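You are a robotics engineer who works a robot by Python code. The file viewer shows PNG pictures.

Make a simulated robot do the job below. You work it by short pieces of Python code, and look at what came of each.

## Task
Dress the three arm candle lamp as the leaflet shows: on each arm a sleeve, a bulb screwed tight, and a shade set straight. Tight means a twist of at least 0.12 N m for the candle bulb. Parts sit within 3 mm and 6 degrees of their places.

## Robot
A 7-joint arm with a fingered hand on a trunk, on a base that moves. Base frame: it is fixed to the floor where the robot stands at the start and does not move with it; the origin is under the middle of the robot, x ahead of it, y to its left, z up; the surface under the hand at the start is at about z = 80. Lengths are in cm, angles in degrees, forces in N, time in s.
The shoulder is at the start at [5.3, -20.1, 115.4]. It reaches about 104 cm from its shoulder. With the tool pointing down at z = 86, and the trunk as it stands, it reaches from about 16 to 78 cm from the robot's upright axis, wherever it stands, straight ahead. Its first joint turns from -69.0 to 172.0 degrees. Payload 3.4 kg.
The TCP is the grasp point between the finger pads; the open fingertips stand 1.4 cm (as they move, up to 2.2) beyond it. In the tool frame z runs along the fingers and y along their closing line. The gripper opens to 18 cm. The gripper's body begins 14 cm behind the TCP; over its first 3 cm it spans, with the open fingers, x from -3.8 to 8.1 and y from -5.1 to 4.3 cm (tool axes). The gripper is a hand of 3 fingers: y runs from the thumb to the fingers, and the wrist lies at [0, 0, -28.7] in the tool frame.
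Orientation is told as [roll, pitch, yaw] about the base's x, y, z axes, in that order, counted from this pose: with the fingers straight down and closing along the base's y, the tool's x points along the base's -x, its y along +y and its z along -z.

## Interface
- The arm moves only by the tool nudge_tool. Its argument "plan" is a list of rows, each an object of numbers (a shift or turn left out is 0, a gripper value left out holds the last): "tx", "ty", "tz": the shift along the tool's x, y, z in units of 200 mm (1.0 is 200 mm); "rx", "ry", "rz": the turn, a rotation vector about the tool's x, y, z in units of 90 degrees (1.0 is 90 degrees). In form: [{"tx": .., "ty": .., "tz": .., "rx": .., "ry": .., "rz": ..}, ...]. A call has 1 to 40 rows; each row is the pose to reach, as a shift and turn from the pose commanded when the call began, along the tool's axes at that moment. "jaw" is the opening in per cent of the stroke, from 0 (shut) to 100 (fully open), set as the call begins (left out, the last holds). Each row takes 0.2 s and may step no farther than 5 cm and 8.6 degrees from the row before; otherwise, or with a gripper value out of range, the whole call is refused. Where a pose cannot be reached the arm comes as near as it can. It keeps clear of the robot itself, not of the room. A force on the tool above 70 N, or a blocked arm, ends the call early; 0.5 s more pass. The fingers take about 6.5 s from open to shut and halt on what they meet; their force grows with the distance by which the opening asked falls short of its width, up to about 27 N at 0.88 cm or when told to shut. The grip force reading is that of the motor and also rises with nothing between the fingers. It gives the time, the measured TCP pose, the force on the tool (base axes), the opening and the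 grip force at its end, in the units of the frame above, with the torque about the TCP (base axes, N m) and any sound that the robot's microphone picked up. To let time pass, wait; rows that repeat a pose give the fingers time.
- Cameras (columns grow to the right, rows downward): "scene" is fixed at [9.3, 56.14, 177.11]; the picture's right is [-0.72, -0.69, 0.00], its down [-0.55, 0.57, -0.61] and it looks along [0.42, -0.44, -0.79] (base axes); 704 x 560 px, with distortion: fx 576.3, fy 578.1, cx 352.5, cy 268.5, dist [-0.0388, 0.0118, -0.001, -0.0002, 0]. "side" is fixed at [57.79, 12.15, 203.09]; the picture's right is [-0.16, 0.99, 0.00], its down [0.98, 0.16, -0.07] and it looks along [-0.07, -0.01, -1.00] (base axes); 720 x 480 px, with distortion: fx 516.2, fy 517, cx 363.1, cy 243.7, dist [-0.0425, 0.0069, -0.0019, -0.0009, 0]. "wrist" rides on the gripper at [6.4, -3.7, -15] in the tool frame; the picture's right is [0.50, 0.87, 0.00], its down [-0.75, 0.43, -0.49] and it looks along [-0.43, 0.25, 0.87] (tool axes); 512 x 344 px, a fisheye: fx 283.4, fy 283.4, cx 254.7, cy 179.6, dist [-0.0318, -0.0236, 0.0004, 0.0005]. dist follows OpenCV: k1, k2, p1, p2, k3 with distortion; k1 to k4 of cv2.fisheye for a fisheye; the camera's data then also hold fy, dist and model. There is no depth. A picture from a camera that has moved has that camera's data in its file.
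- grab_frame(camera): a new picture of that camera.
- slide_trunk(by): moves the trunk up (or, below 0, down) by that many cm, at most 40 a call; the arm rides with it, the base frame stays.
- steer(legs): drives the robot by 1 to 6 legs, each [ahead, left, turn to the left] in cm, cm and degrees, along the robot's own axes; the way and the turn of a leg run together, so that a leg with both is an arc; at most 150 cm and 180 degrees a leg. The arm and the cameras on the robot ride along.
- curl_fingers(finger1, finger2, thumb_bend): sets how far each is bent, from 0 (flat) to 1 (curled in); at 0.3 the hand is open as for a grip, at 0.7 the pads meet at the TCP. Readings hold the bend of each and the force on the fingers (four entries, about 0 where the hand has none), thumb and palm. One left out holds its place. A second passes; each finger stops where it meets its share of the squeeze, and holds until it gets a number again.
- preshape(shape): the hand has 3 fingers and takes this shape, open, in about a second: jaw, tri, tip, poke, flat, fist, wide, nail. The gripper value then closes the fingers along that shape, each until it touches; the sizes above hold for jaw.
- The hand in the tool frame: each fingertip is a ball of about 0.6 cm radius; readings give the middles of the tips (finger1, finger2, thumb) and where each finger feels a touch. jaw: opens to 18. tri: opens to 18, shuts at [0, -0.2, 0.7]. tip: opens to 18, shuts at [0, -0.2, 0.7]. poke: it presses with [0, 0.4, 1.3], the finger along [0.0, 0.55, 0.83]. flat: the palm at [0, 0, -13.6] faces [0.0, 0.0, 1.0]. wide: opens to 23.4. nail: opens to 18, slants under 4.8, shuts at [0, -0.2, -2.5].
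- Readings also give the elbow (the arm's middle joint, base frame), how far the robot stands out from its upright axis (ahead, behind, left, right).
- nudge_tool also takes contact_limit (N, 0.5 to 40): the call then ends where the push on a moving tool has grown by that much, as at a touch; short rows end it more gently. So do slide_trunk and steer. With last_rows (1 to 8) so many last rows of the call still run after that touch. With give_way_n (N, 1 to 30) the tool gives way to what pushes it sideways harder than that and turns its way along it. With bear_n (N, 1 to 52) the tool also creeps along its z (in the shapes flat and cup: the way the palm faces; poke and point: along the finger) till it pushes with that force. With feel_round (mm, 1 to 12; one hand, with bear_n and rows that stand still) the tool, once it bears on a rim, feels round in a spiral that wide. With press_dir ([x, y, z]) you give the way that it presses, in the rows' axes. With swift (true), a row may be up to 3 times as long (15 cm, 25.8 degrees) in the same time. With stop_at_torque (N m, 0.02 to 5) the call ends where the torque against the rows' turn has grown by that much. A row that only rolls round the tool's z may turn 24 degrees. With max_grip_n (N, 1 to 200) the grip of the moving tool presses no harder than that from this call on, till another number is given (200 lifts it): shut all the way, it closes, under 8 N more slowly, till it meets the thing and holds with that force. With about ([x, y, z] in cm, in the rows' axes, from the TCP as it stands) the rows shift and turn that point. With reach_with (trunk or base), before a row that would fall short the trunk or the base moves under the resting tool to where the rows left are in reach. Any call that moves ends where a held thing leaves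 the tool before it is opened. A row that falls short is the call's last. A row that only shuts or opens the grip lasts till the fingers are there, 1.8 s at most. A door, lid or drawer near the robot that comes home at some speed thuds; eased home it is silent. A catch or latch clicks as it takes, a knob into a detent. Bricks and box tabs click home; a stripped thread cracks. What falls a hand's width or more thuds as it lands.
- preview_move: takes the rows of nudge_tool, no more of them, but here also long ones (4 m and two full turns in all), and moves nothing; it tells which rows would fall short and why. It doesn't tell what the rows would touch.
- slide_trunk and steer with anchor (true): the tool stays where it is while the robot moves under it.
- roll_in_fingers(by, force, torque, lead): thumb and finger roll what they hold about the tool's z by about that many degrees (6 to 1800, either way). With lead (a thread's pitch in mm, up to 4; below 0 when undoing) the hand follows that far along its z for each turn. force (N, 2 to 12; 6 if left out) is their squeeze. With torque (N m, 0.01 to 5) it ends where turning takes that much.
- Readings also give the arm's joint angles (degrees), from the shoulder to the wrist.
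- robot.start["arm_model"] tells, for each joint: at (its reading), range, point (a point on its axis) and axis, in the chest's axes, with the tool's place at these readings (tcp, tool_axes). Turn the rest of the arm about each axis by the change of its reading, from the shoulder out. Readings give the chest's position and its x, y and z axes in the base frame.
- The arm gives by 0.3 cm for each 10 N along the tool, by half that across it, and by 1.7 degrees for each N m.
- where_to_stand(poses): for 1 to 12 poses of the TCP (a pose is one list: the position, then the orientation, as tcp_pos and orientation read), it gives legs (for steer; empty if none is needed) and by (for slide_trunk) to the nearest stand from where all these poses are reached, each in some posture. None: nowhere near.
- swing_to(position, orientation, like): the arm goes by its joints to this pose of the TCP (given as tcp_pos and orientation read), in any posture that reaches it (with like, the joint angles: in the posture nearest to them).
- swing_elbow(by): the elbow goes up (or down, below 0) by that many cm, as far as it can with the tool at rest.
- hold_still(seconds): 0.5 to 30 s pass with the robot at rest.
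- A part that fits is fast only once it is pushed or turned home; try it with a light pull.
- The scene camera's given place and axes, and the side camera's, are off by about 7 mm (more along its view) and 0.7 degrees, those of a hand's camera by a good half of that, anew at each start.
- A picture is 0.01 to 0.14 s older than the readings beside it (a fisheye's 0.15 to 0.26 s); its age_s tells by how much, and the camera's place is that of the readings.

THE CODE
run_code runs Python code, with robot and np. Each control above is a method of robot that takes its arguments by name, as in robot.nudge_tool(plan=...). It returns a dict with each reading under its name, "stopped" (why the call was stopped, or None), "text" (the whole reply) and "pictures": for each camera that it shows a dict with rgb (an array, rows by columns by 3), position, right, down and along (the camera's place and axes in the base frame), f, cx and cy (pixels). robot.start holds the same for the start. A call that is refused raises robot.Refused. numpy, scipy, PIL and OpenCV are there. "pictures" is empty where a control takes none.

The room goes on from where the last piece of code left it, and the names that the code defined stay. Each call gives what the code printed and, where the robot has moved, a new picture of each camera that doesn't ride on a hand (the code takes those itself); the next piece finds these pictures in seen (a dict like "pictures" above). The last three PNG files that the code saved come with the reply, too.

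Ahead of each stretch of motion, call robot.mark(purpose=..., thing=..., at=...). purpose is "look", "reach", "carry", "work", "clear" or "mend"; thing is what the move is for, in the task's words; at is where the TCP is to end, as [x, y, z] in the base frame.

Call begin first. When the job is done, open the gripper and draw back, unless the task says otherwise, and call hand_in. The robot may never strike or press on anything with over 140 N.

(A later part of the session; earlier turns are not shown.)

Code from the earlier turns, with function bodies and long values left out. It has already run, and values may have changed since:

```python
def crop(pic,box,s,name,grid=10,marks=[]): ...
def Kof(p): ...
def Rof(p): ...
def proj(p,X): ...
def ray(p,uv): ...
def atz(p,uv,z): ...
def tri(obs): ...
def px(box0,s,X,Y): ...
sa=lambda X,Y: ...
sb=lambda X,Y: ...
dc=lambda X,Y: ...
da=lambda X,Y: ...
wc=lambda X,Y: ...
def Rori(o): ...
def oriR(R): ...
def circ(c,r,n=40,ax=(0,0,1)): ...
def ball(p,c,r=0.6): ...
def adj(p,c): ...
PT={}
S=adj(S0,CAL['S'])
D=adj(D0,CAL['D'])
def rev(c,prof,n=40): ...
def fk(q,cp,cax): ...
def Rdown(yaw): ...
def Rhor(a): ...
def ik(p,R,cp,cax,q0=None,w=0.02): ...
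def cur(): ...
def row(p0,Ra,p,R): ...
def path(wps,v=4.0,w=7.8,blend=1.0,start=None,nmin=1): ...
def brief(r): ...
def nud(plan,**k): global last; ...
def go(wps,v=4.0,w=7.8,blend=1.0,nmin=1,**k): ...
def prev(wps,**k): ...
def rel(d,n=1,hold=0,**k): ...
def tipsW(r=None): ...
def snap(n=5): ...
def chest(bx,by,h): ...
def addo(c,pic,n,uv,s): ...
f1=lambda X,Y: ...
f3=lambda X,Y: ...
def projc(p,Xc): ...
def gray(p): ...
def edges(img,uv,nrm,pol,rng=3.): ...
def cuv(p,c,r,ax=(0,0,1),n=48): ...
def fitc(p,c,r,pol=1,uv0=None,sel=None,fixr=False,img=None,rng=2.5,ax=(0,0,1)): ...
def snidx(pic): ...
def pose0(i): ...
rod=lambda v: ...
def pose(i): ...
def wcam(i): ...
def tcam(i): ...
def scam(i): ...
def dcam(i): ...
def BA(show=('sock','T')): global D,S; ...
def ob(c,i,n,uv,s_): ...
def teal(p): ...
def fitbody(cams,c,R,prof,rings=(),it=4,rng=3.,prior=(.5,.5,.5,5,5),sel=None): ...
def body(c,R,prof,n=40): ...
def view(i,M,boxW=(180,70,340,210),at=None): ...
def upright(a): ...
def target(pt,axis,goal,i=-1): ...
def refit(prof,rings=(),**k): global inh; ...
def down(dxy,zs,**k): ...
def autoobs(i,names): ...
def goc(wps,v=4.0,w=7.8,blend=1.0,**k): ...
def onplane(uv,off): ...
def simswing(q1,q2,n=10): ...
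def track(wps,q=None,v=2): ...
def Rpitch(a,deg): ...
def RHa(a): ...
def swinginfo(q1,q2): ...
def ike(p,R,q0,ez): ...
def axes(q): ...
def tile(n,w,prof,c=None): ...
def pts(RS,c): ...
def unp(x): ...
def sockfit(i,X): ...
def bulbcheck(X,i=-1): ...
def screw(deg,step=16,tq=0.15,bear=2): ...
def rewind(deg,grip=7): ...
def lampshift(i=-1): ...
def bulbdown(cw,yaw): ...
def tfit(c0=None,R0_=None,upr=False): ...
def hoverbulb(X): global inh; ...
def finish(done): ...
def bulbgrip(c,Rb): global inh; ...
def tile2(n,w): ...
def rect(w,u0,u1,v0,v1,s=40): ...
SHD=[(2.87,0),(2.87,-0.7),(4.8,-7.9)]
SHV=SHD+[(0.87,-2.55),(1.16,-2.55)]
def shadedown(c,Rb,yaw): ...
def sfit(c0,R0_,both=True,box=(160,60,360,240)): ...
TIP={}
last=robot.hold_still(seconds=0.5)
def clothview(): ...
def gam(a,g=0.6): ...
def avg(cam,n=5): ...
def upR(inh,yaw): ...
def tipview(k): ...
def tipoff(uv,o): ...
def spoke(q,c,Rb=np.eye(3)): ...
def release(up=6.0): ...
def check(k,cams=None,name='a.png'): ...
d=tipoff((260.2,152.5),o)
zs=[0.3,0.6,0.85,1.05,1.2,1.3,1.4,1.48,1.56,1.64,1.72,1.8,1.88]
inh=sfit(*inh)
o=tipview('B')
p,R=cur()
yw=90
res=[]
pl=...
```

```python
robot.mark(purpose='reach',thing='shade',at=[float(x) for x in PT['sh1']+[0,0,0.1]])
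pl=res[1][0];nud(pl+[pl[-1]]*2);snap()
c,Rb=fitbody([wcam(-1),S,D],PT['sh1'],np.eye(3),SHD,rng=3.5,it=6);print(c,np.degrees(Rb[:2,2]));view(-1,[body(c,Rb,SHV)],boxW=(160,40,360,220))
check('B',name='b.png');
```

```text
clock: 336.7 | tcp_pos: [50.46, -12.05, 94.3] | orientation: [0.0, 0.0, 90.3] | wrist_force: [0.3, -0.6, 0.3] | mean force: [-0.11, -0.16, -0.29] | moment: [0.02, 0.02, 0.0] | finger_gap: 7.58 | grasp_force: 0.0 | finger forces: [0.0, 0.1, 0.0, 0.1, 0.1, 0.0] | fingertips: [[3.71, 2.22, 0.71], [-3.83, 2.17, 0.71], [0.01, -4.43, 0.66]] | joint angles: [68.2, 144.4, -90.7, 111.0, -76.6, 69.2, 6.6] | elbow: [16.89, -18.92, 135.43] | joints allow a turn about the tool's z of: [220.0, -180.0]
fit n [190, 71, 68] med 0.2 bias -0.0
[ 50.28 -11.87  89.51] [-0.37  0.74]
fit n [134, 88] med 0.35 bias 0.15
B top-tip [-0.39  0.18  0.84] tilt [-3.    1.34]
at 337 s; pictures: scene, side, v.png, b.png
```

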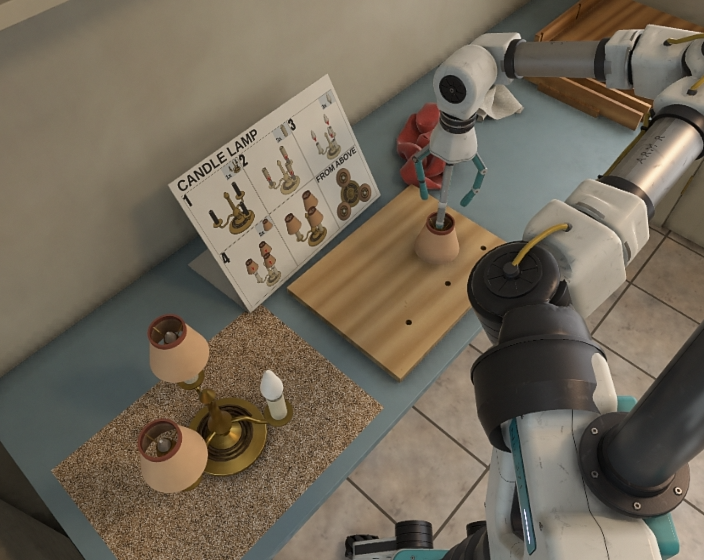

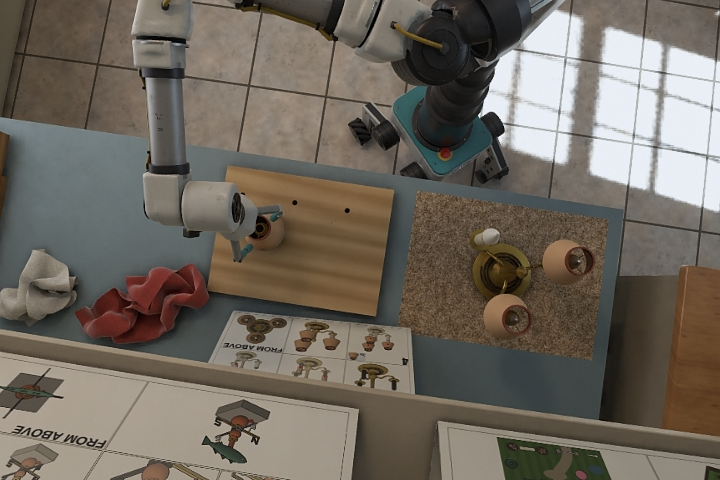

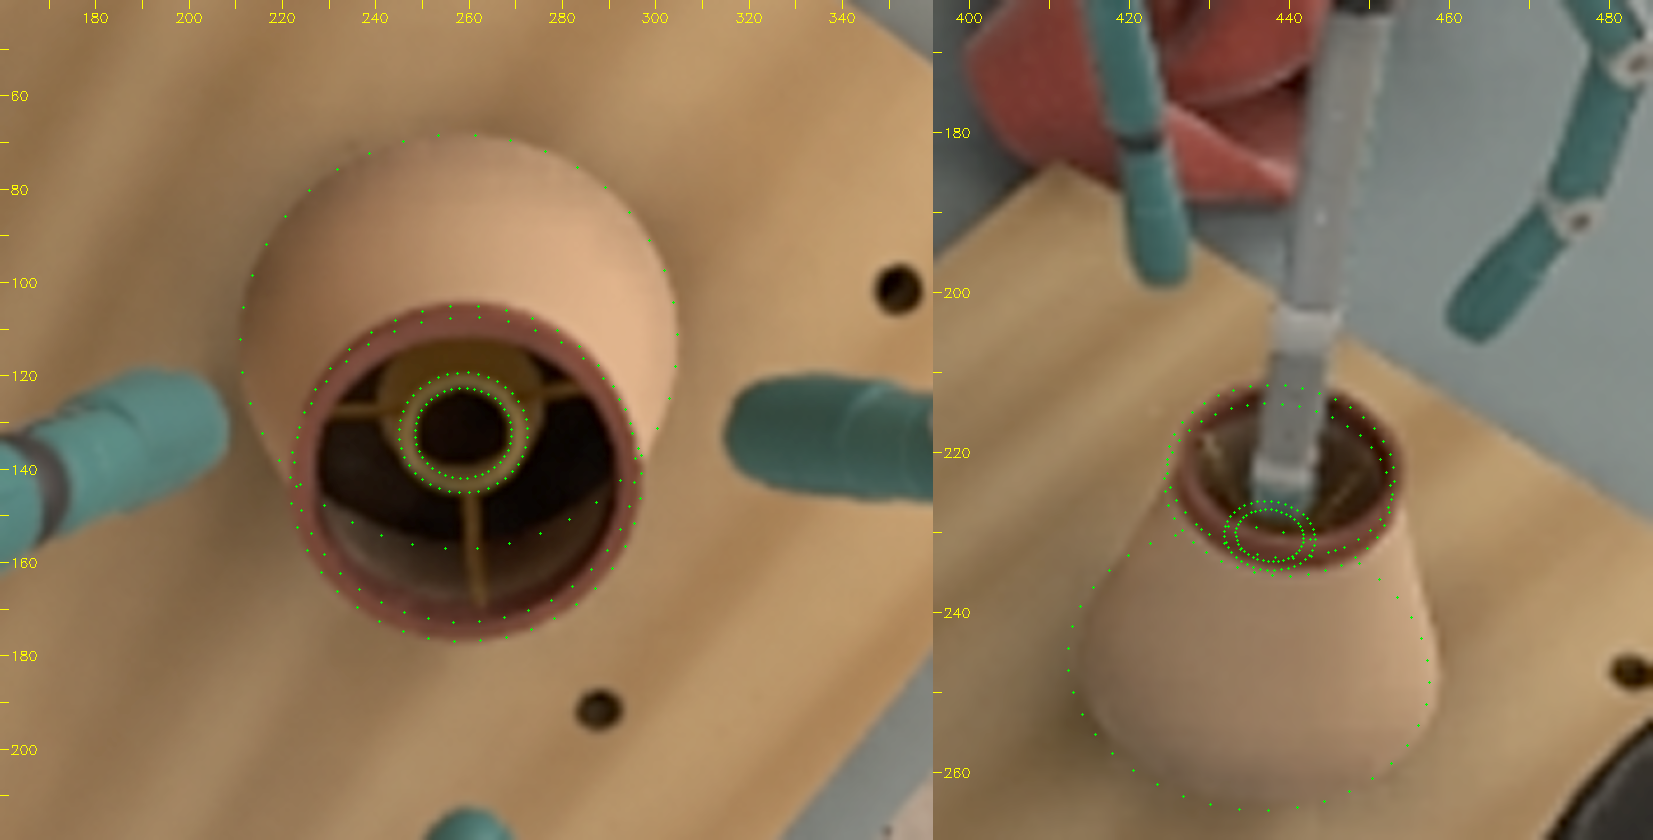

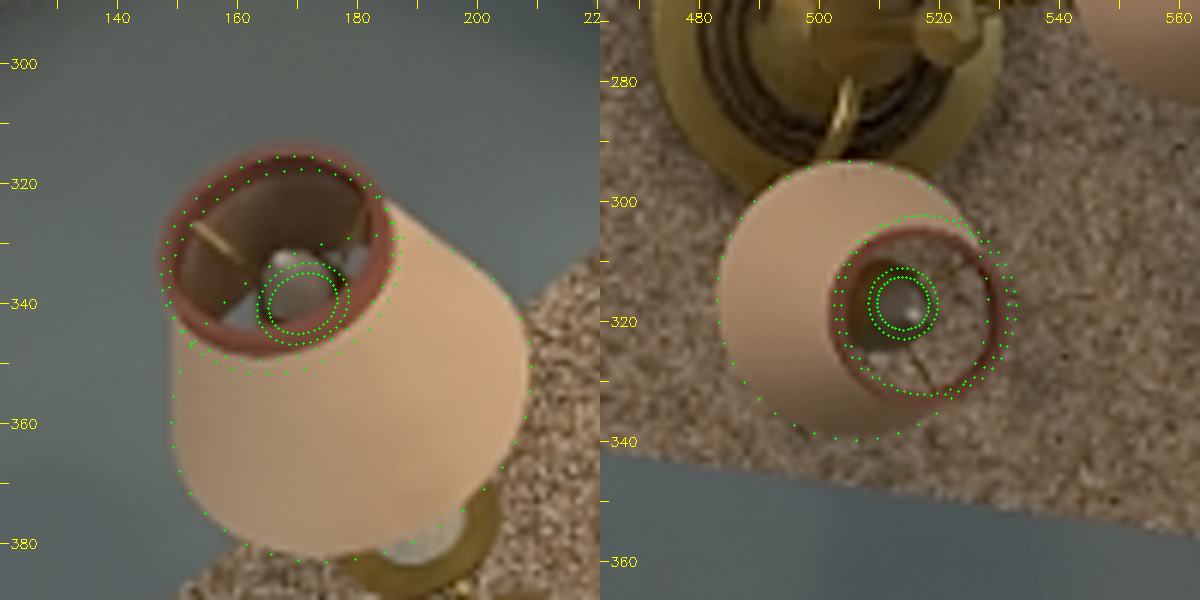

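```python
inh=shadedown(np.array([50.28,-11.92,89.42]),np.eye(3),90.3)
e=inh[0]-[0,0,0.15]
if np.hypot(e[0],e[1])<0.4 and abs(e[2])<0.45:
    nud([dict(tx=float(e[0])*0.8/20,ty=float(e[1])*0.8/20,tz=float(e[2])*0.7/20)]*6,jaw=0,max_grip_n=6);snap();inh=sfit(np.array([0,0,0.15]),np.diag([1.,-1,-1]))
TA=np.array(TIP['A']);p,R=cur()
for xm,zm in ((48,110),(50,110),(54,111)):
    wp=[(p+[0,0,4],None),(p+[0,4,10],None),([xm,17,zm],Rdown(97)),([TA[0]+0.5,TA[1]-8,111.6],Rdown(102)),([TA[0],TA[1],111.4],Rdown(103))]
    prev(wp,v=3.6)
```

```text
clock: 338.2 | tcp_pos: [50.35, -11.96, 89.48] | orientation: [0.1, 0.0, 90.3] | wrist_force: [-0.5, 0.2, 0.4] | moment: [-0.01, -0.02, 0.03] | finger_gap: 6.58 | grasp_force: 0.1 | finger forces: [0.1, 0.1, 0.0, 0.1, 0.0, 0.0] | fingertips: [[3.42, 1.96, 0.78], [-3.38, 2.05, 0.73], [0.01, -3.94, 0.7]] | joint angles: [69.3, 141.6, -97.1, 110.8, -79.9, 63.6, 8.3] | elbow: [18.54, -19.46, 134.16] | joints allow a turn about the tool's z of: [280.0, -180.0]
fit n [197, 72] med 0.11 bias 0.0
top in tool [0.1  0.11 0.18] tilt in tool [-0.7   0.53] world [ 50.19 -12.    89.38] [-0.42  0.75]
clock: 339.4 | tcp_pos: [50.15, -12.05, 89.54] | orientation: [0.0, 0.0, 90.2] | wrist_force: [-0.1, -0.4, -0.7] | mean force: [0.12, -0.19, -0.07] | moment: [-0.01, -0.05, 0.02] | finger_gap: 5.23 | grasp_force: 5.7 | finger forces: [5.5, 5.0, 0.0, 0.0, 5.5, 0.1] | fingertips: [[2.86, 1.59, 0.72], [-2.85, 1.7, 0.7], [-0.02, -3.26, 0.74]] | touch: [[2.49, 1.44, 0.85], [-2.38, 1.49, 0.73], [-0.11, -2.78, 0.85]] | joint angles: [69.3, 141.8, -97.3, 110.8, -80.0, 63.5, 8.1] | elbow: [18.7, -19.63, 133.91] | joints allow a turn about the tool's z of: [280.0, -180.0]
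fit n [186, 76] med 0.11 bias 0.0
top in tool [-0.05  0.02 -0.02] tilt in tool [-0.69  0.43] world [ 50.13 -11.99  89.54] [-0.42  0.69]
19 every row is in reach
fingertips at the last pose, as now bent (base frame): [[43.9, 34.1, 110.7], [42.5, 39.6, 110.7], [47.9, 37.9, 110.7]]
19 every row is in reach
fingertips at the last pose, as now bent (base frame): [[43.9, 34.1, 110.7], [42.5, 39.6, 110.7], [47.9, 37.9, 110.7]]
20 every row is in reach
fingertips at the last pose, as now bent (base frame): [[43.9, 34.1, 110.7], [42.5, 39.6, 110.7], [47.9, 37.9, 110.7]]
at 339 s; pictures: scene, side, v.png
```

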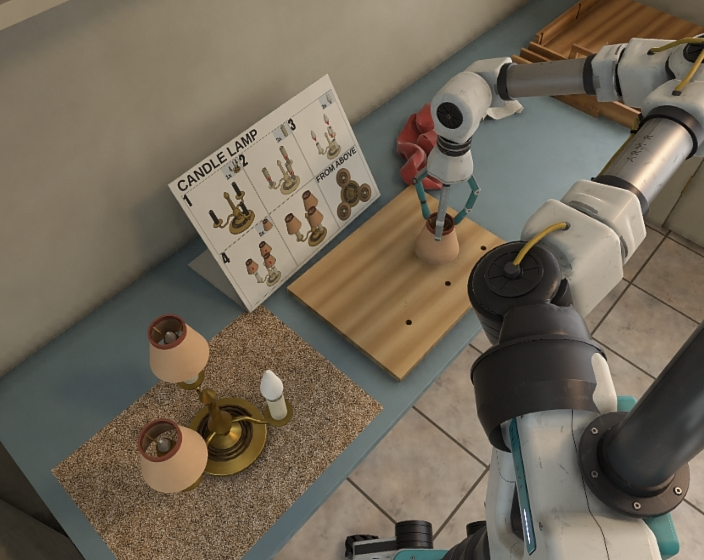

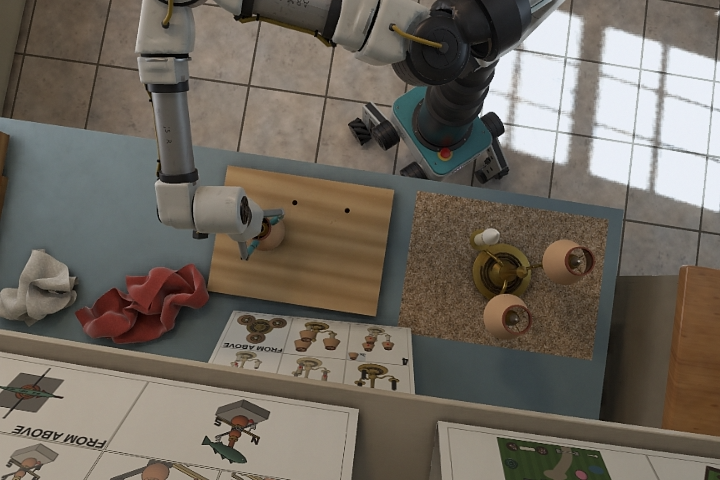

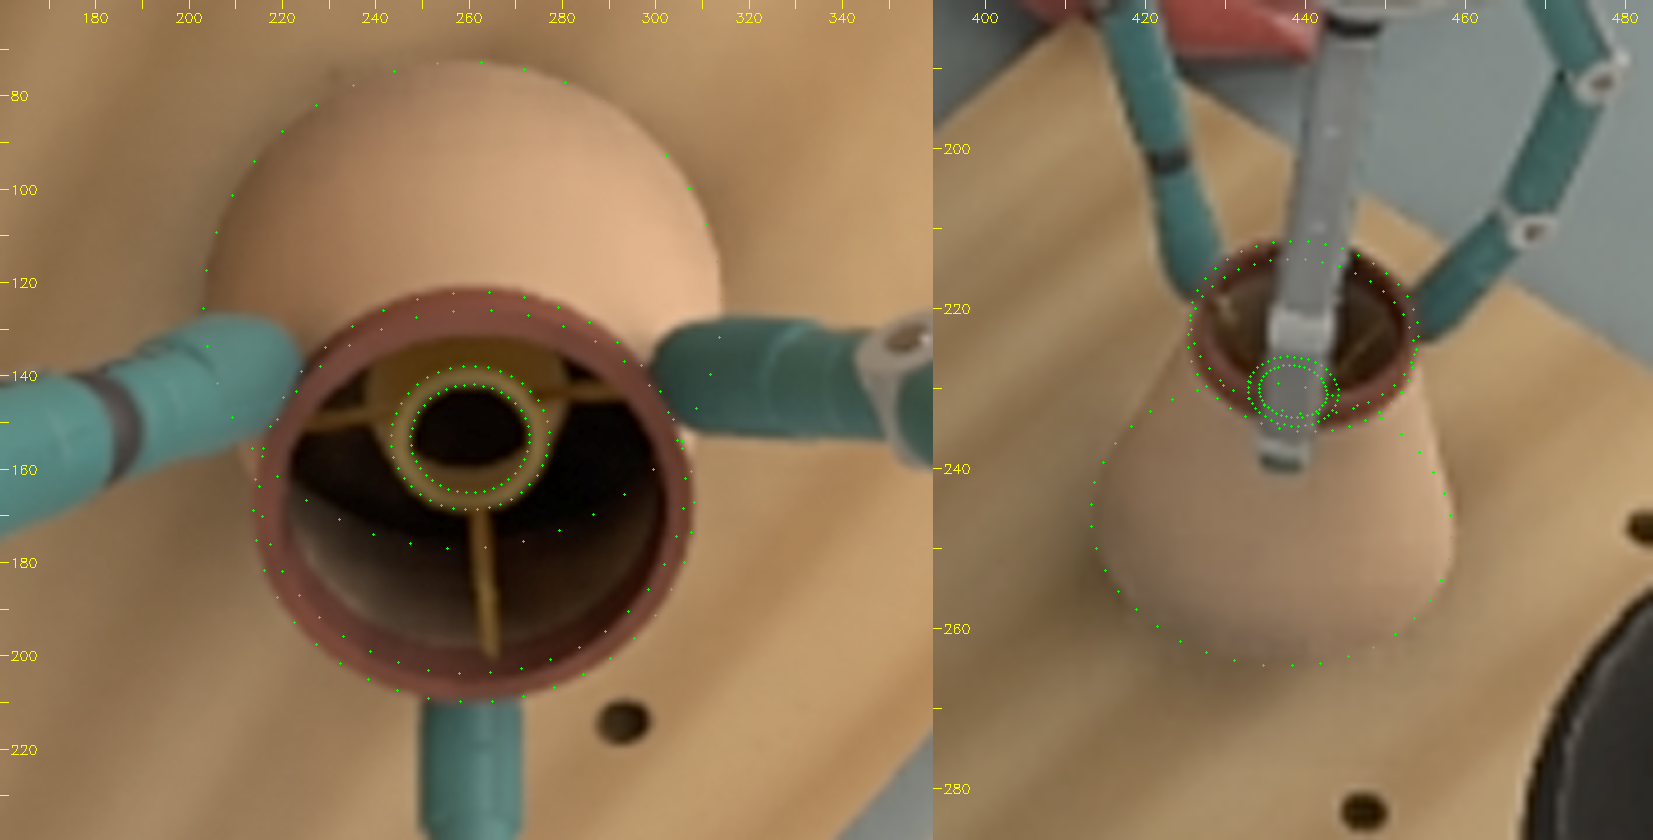

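```python
robot.mark(purpose='carry',thing='shade',at=[float(TA[0]),float(TA[1]),102.8])
wp=[(p+[0,0,4],None),(p+[0,4,10],None),([47.5,17,109.5],Rdown(97)),([TA[0]+0.5,TA[1]-8,111.6],Rdown(102)),([TA[0],TA[1],111.4],Rdown(103))]
pl=path(wp,v=3.6,blend=1.2)[0];t=robot.preview_move(plan=pl)['text'];print(t)
if 'every row is in reach' in t:
    nud(pl+[pl[-1]]);snap();inh=sfit(*inh);o=tipview('A')
    p,R=cur();prev([(np.r_[TA[:2],102.5],None)],v=1.5)
```

```text
every row is in reach
fingertips at the last pose, as now bent (base frame): [[43.9, 34.1, 110.7], [42.5, 39.6, 110.7], [47.9, 37.9, 110.7]]
clock: 344.4 | tcp_pos: [44.84, 37.08, 111.38] | orientation: [0.2, -0.1, 102.9] | wrist_force: [0.7, 0.5, -0.5] | moment: [0.0, 0.0, 0.02] | finger_gap: 5.22 | grasp_force: 5.6 | finger forces: [5.6, 5.0, 0.1, 0.1, 5.1, 0.0] | fingertips: [[2.86, 1.59, 0.72], [-2.85, 1.7, 0.7], [-0.02, -3.26, 0.74]] | touch: [[2.56, 1.4, 0.81], [-2.41, 1.49, 0.82], [-0.11, -2.81, 0.84]] | joint angles: [-8.2, 132.7, 20.9, 124.4, -51.1, 72.3, 70.2] | elbow: [44.18, 2.73, 149.24] | joints allow a turn about the tool's z of: [110.0, -250.0]
fit n [220, 135] med 0.25 bias 0.05
top in tool [ 0.06 -0.03 -0.14] tilt in tool [ 0.08 -0.13] world [ 44.83  37.13 111.59] [ 0.37 -0.06]
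fit n [222] med 0.2 bias -0.0
W [ 44.76  37.19 111.51] [-0.05  0.3 ] tool [-0.01  0.01 -0.06] [-0.37  0.2 ]
fit n [132, 36] med 0.29 bias -0.08
SD [ 45.31  36.86 110.74] [ 1.54 -0.41] tool [ 0.44 -0.45  0.71] [ 0.68 -1.19]
8 every row is in reach
fingertips at the last pose, as now bent (base frame): [[43.8, 34.2, 101.9], [42.4, 39.7, 101.9], [47.8, 38.0, 101.9]]
at 344 s; pictures: scene, side, v.png, a.png
```

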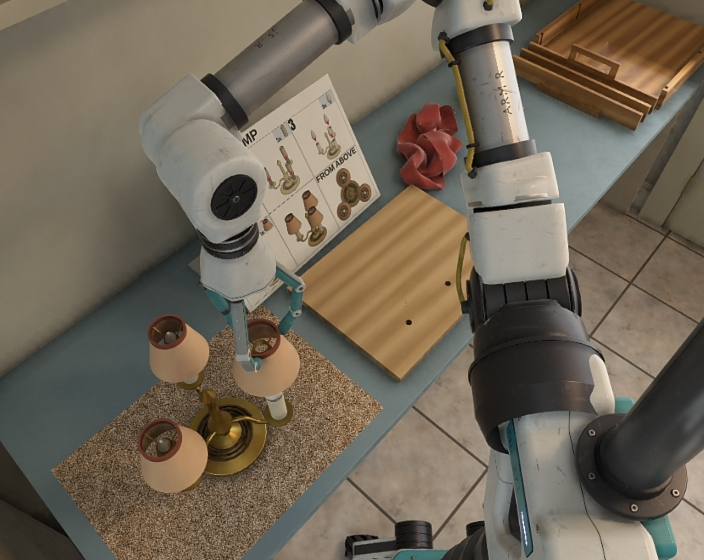

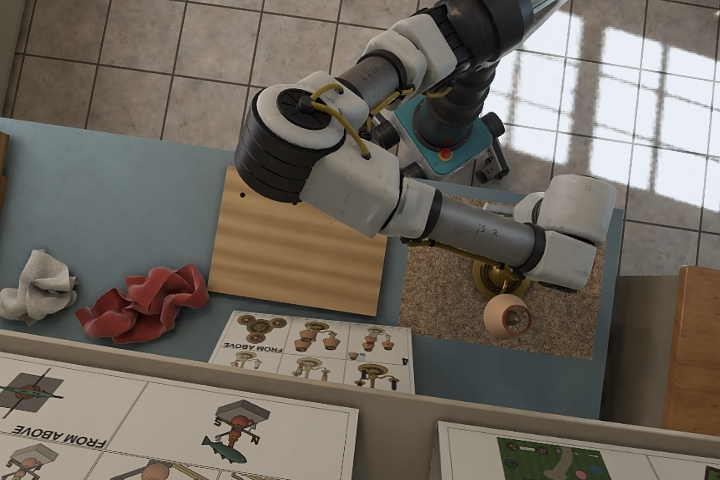

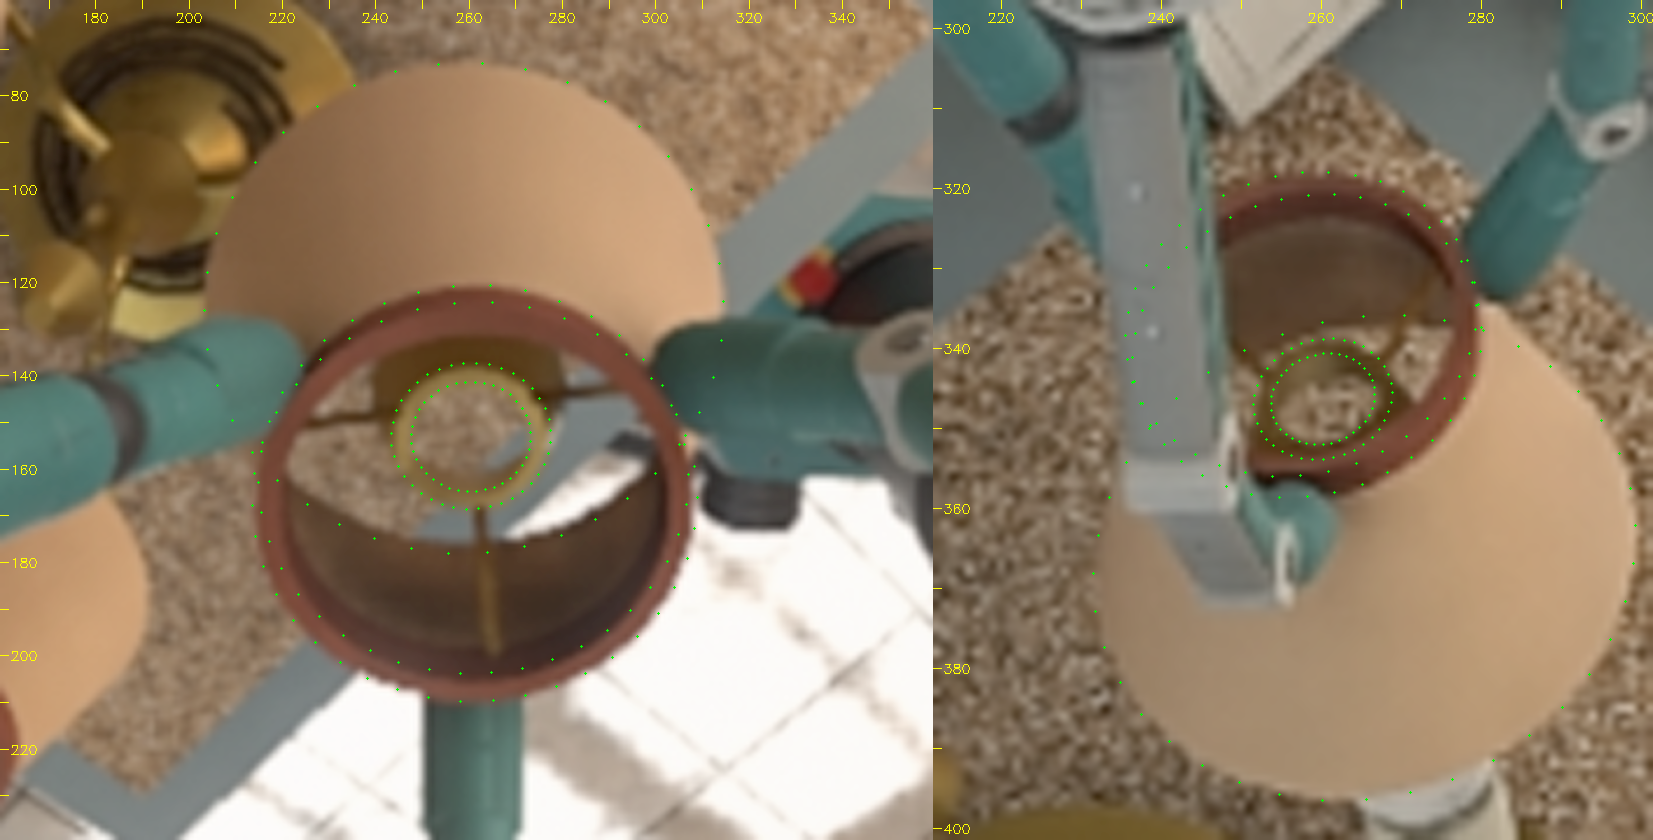

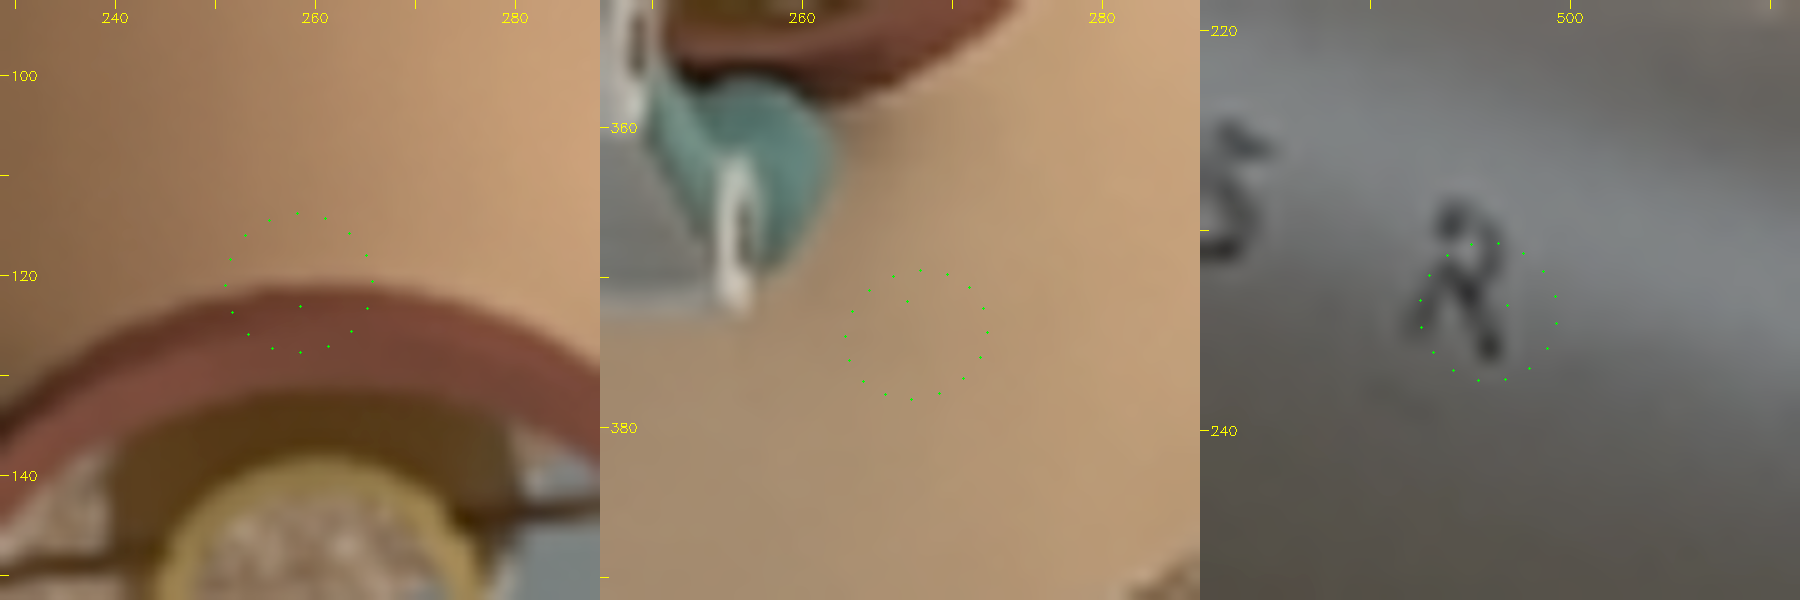

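```python
p,R=cur();d=np.array([-0.05,0.05])
pl=path([(np.r_[p[:2]+d,104.15],None)],v=1.5,w=3)[0];nud(pl+[pl[-1]],contact_limit=3);print(last['stopped'])
snap();inh=sfit(*inh);o=tipview('A')
```

```text
clock: 348.1 | tcp_pos: [44.75, 37.25, 104.16] | orientation: [0.2, 0.0, 102.9] | wrist_force: [-0.2, 0.4, -1.2] | moment: [-0.01, -0.02, -0.04] | finger_gap: 5.22 | grasp_force: 6.5 | finger forces: [5.6, 5.1, 0.0, 0.0, 5.3, 0.0] | fingertips: [[2.86, 1.59, 0.72], [-2.85, 1.7, 0.7], [-0.02, -3.26, 0.74]] | touch: [[2.49, 1.43, 0.84], [-2.44, 1.48, 0.82], [-0.09, -2.87, 0.85]] | joint angles: [-15.5, 133.0, 18.3, 128.4, -58.6, 62.7, 74.4] | elbow: [46.54, 5.19, 148.3] | joints allow a turn about the tool's z of: [110.0, -260.0]
None
fit n [217, 130] med 0.2 bias -0.0
top in tool [ 0.01 -0.01 -0.08] tilt in tool [-0.29  0.11] world [ 44.78  37.18 104.3 ] [-0.04  0.31]
fit n [214] med 0.21 bias 0.0
W [ 44.75  37.21 104.27] [-0.22  0.49] tool [-0.02  0.01 -0.05] [-0.51  0.24]
fit n [128, 25] med 0.16 bias -0.05
SD [ 44.93  37.17 104.18] [0.9  0.38] tool [ 0.05 -0.16  0.04] [-0.15 -0.83]
at 348 s; pictures: scene, side, v.png, a.png
```

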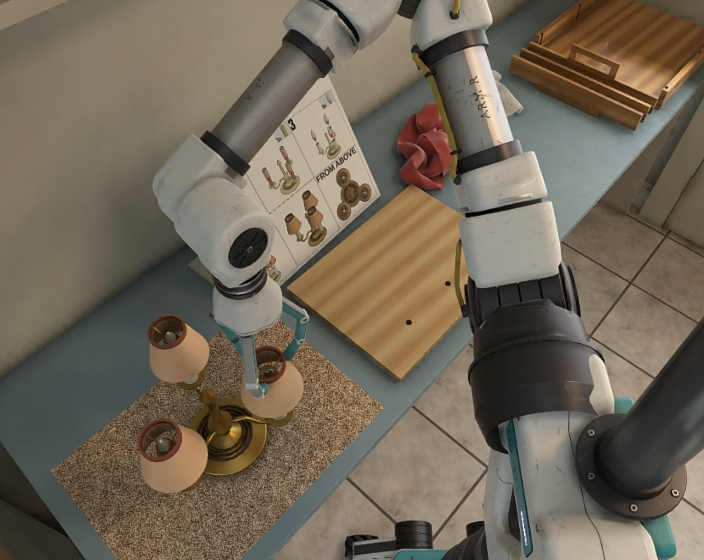

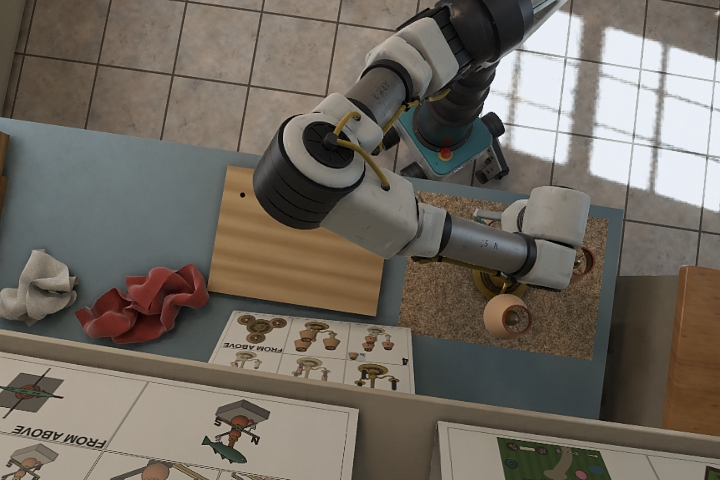

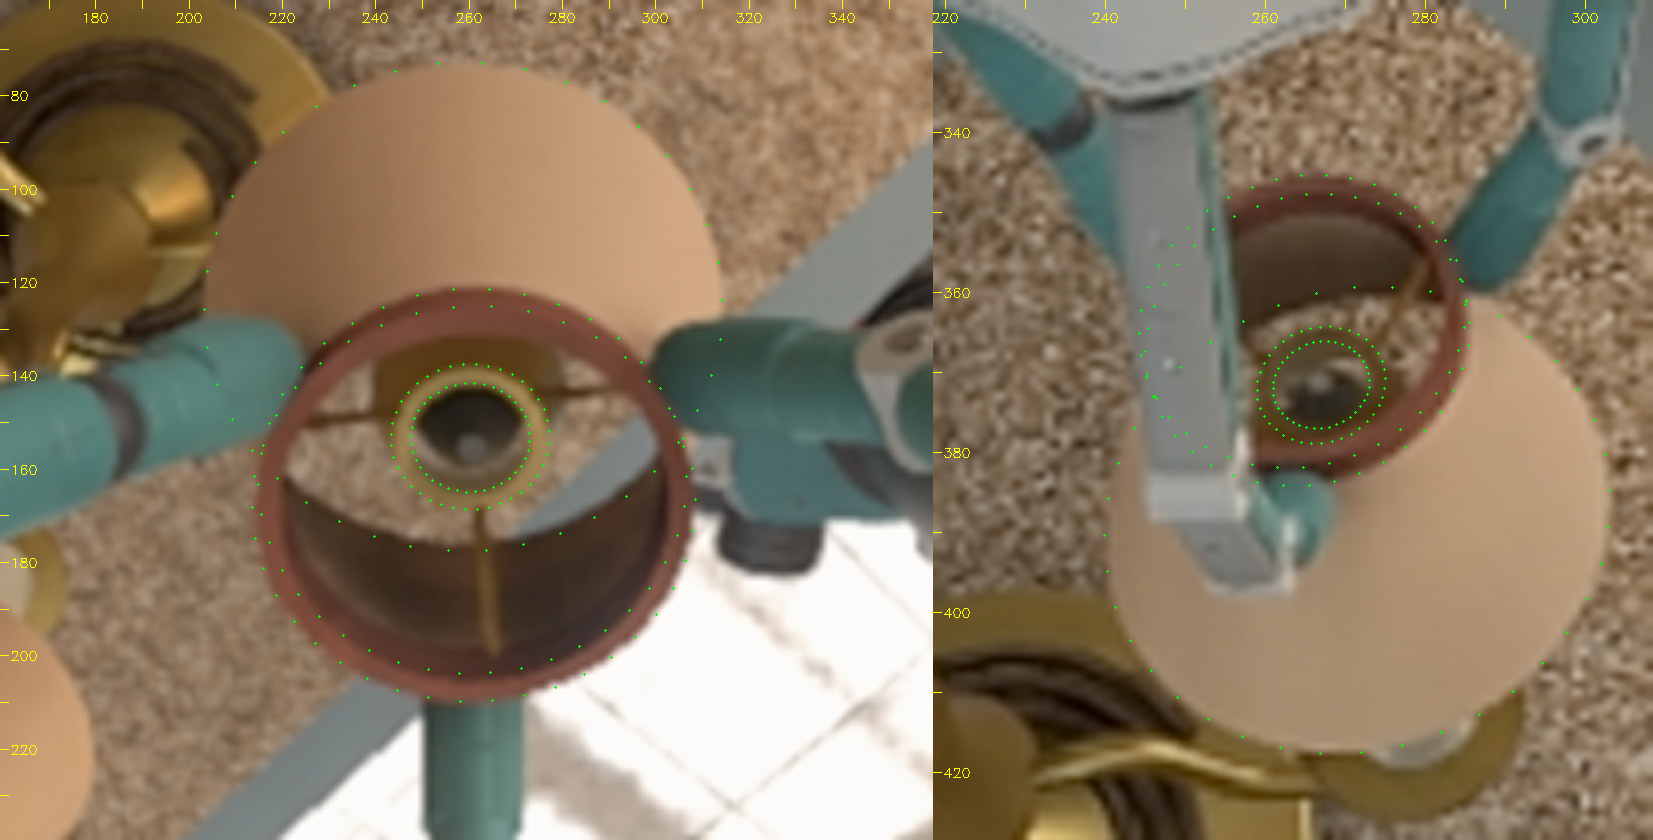

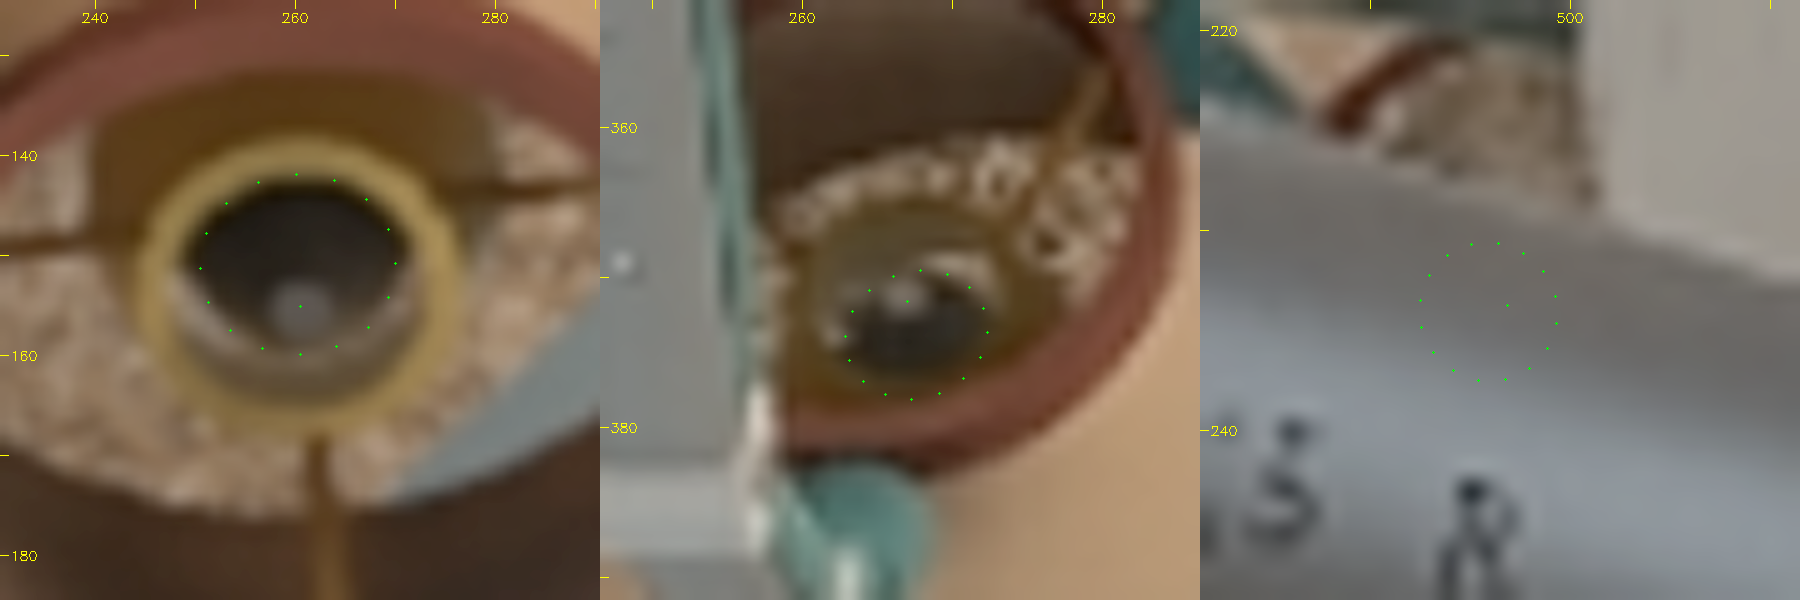

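```python
d=tipoff((260.4,155.4),o);print(d)
p,R=pose(-1)
zs=[0.3,0.6,0.85,1.05,1.2,1.3,1.4,1.48,1.56,1.64,1.72,1.8,1.88,1.96]
pl=[row(p,R,p+np.r_[d*0.6*min(1,(i+1)/2),-z],R) for i,z in enumerate(zs)]
nud(pl,contact_limit=3.5);print(last['stopped'])
snap();inh=sfit(*inh);o=tipview('A')
```

```text
tip [ 44.71  37.23 101.87] axis [ 44.76  37.19 101.87]
[-0.06  0.05]
clock: 351.0 | tcp_pos: [44.61, 37.24, 102.69] | orientation: [0.2, -0.1, 102.9] | wrist_force: [-0.9, 0.1, 1.9] | moment: [0.04, -0.01, -0.01] | finger_gap: 5.11 | grasp_force: 5.9 | finger forces: [5.3, 5.4, 0.0, 0.0, 5.6, 0.0] | fingertips: [[2.86, 1.59, 0.72], [-2.81, 1.61, 0.67], [-0.02, -3.26, 0.74]] | touch: [[2.38, 1.41, 0.8], [-2.5, 1.51, 0.82], [-0.15, -2.8, 0.82]] | joint angles: [-17.3, 133.4, 17.6, 129.0, -60.3, 60.4, 75.4] | elbow: [47.27, 5.49, 147.69] | joints allow a turn about the tool's z of: [110.0, -260.0] | stopped in row 12: the force on the tool changed by as much as was asked; the commanded pose now lies on the row's line, as far along as the tool got
stopped in row 12: the force on the tool changed by as much as was asked; the commanded pose now lies on the row's line, as far along as the tool got
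fit n [219, 125] med 0.27 bias 0.01
top in tool [ 0.01 -0.02 -0.12] tilt in tool [-0.23  0.24] world [ 44.7   37.23 102.86] [-0.07  0.14]
fit n [217] med 0.3 bias 0.0
W [ 44.58  37.35 102.68] [-0.94  0.99] tool [-0.13  0.08  0.06] [-1.25  0.89]
fit n [127, 35] med 0.32 bias 0.03
SD [ 44.52  37.47 103.46] [0.14 0.86] tool [-0.26  0.11 -0.72] [-0.88 -0.12]
at 351 s; pictures: scene, side, v.png, a.png
```

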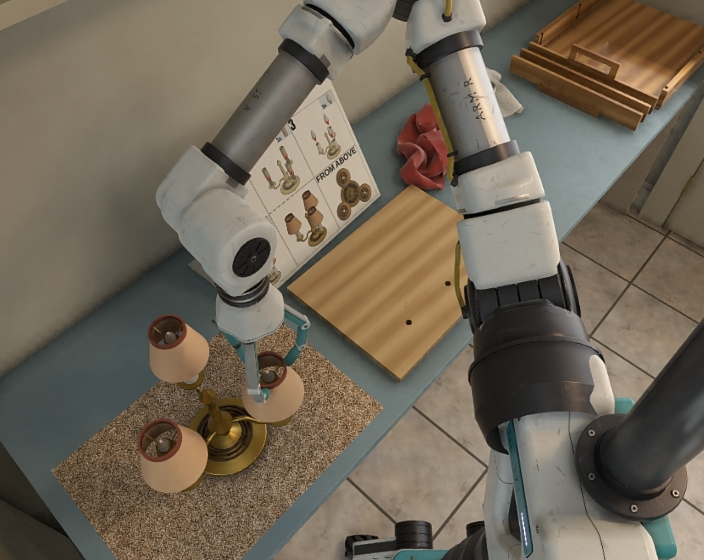

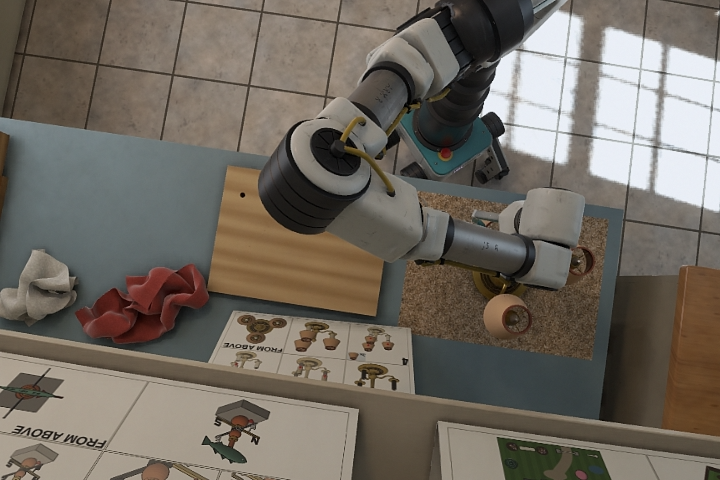

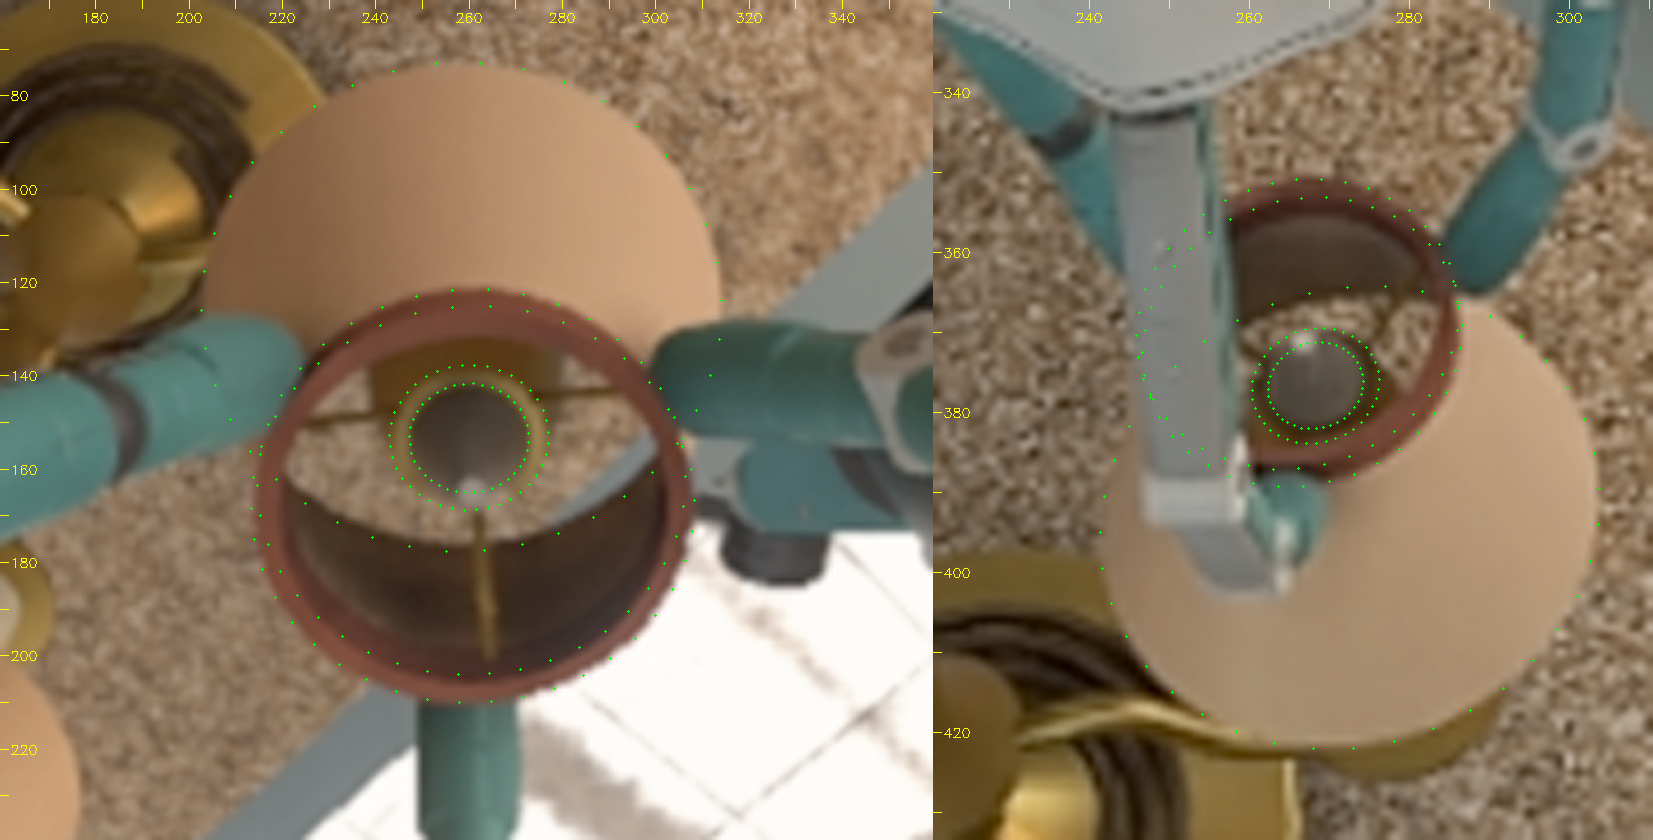

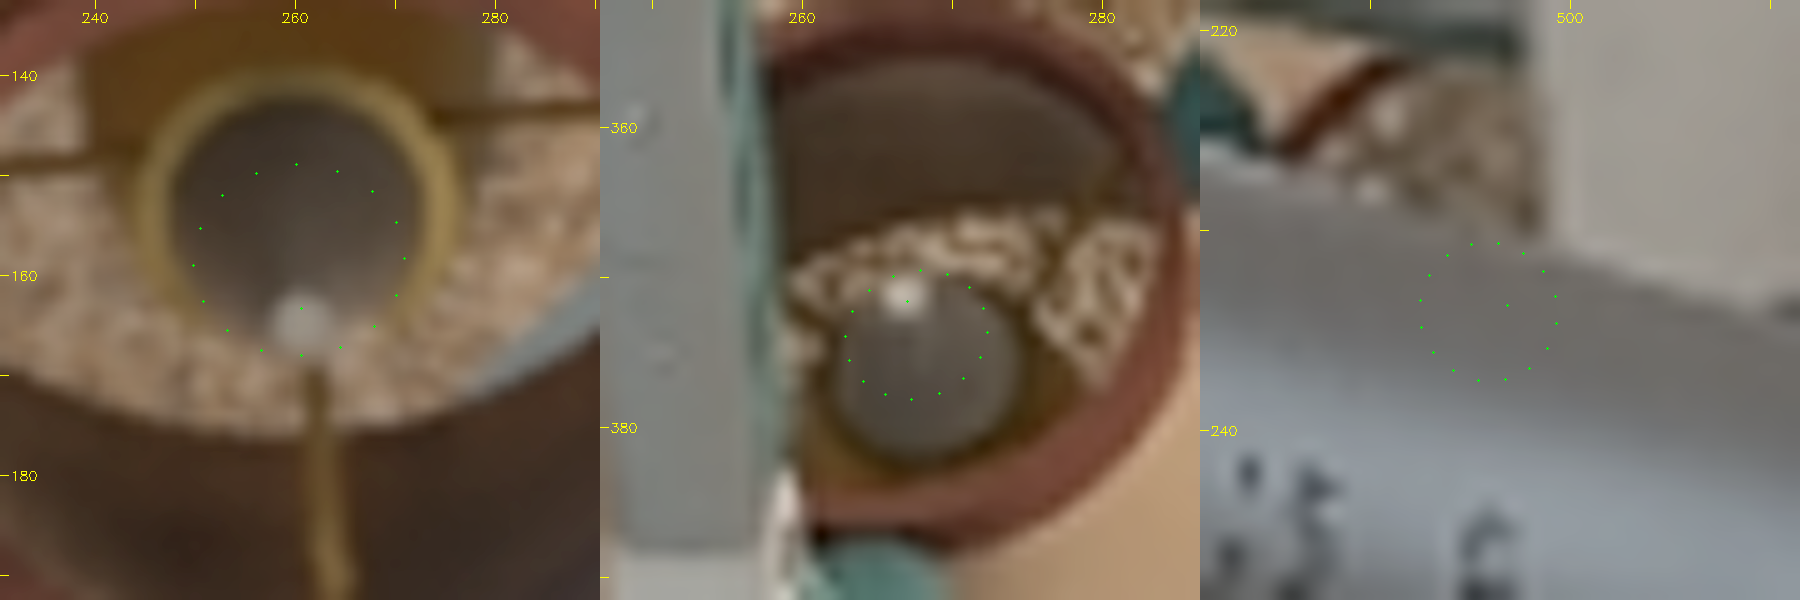

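```python
p,R=cur();end=np.array([46,14,116.])
pl=[row(p,R,p+[0,0,z],R) for z in (0.1,0.15,0.15,0.2,0.5,1.3)]
_,out=path([(p+[0,0,7.5],None),(p+[0.3,-5,11],None),(end,Rdown(98))],v=3,w=5,start=(p+[0,0,1.3],R),blend=0.8)
pl+=[row(p,R,a,b) for a,b in out]
t=robot.preview_move(plan=pl)['text'];print(len(pl),t);print(np.array([a for a,b in out])[:6])
if 'every row is in reach' in t:
    robot.mark(purpose='clear',thing='shade',at=[float(x) for x in end])
    nud(pl,jaw=46);snap(10)
```

```text
18 every row is in reach
fingertips at the last pose, as now bent (base frame): [[44.9, 11.1, 115.3], [44.1, 16.6, 115.3], [49.3, 14.5, 115.3]]
[[ 44.61  37.24 104.9 ]
 [ 44.61  37.24 107.53]
 [ 44.65  36.62 110.15]
 [ 44.77  34.56 112.07]
 [ 44.92  32.04 113.46]
 [ 45.09  29.22 114.07]]
clock: 355.8 | tcp_pos: [46.07, 14.13, 115.96] | orientation: [0.0, -0.1, 98.3] | wrist_force: [-0.3, -0.4, -0.2] | moment: [0.03, 0.0, 0.02] | finger_gap: 8.22 | grasp_force: 0.1 | finger forces: [0.1, 0.0, 0.0, 0.1, 0.0, 0.0] | fingertips: [[4.11, 2.39, 0.69], [-4.07, 2.46, 0.76], [-0.02, -4.65, 0.71]] | joint angles: [58.6, 125.0, -32.1, 127.4, -57.5, 100.0, 49.5] | elbow: [30.37, -16.83, 137.24] | joints allow a turn about the tool's z of: [140.0, -230.0]
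at 356 s; pictures: scene, side
```

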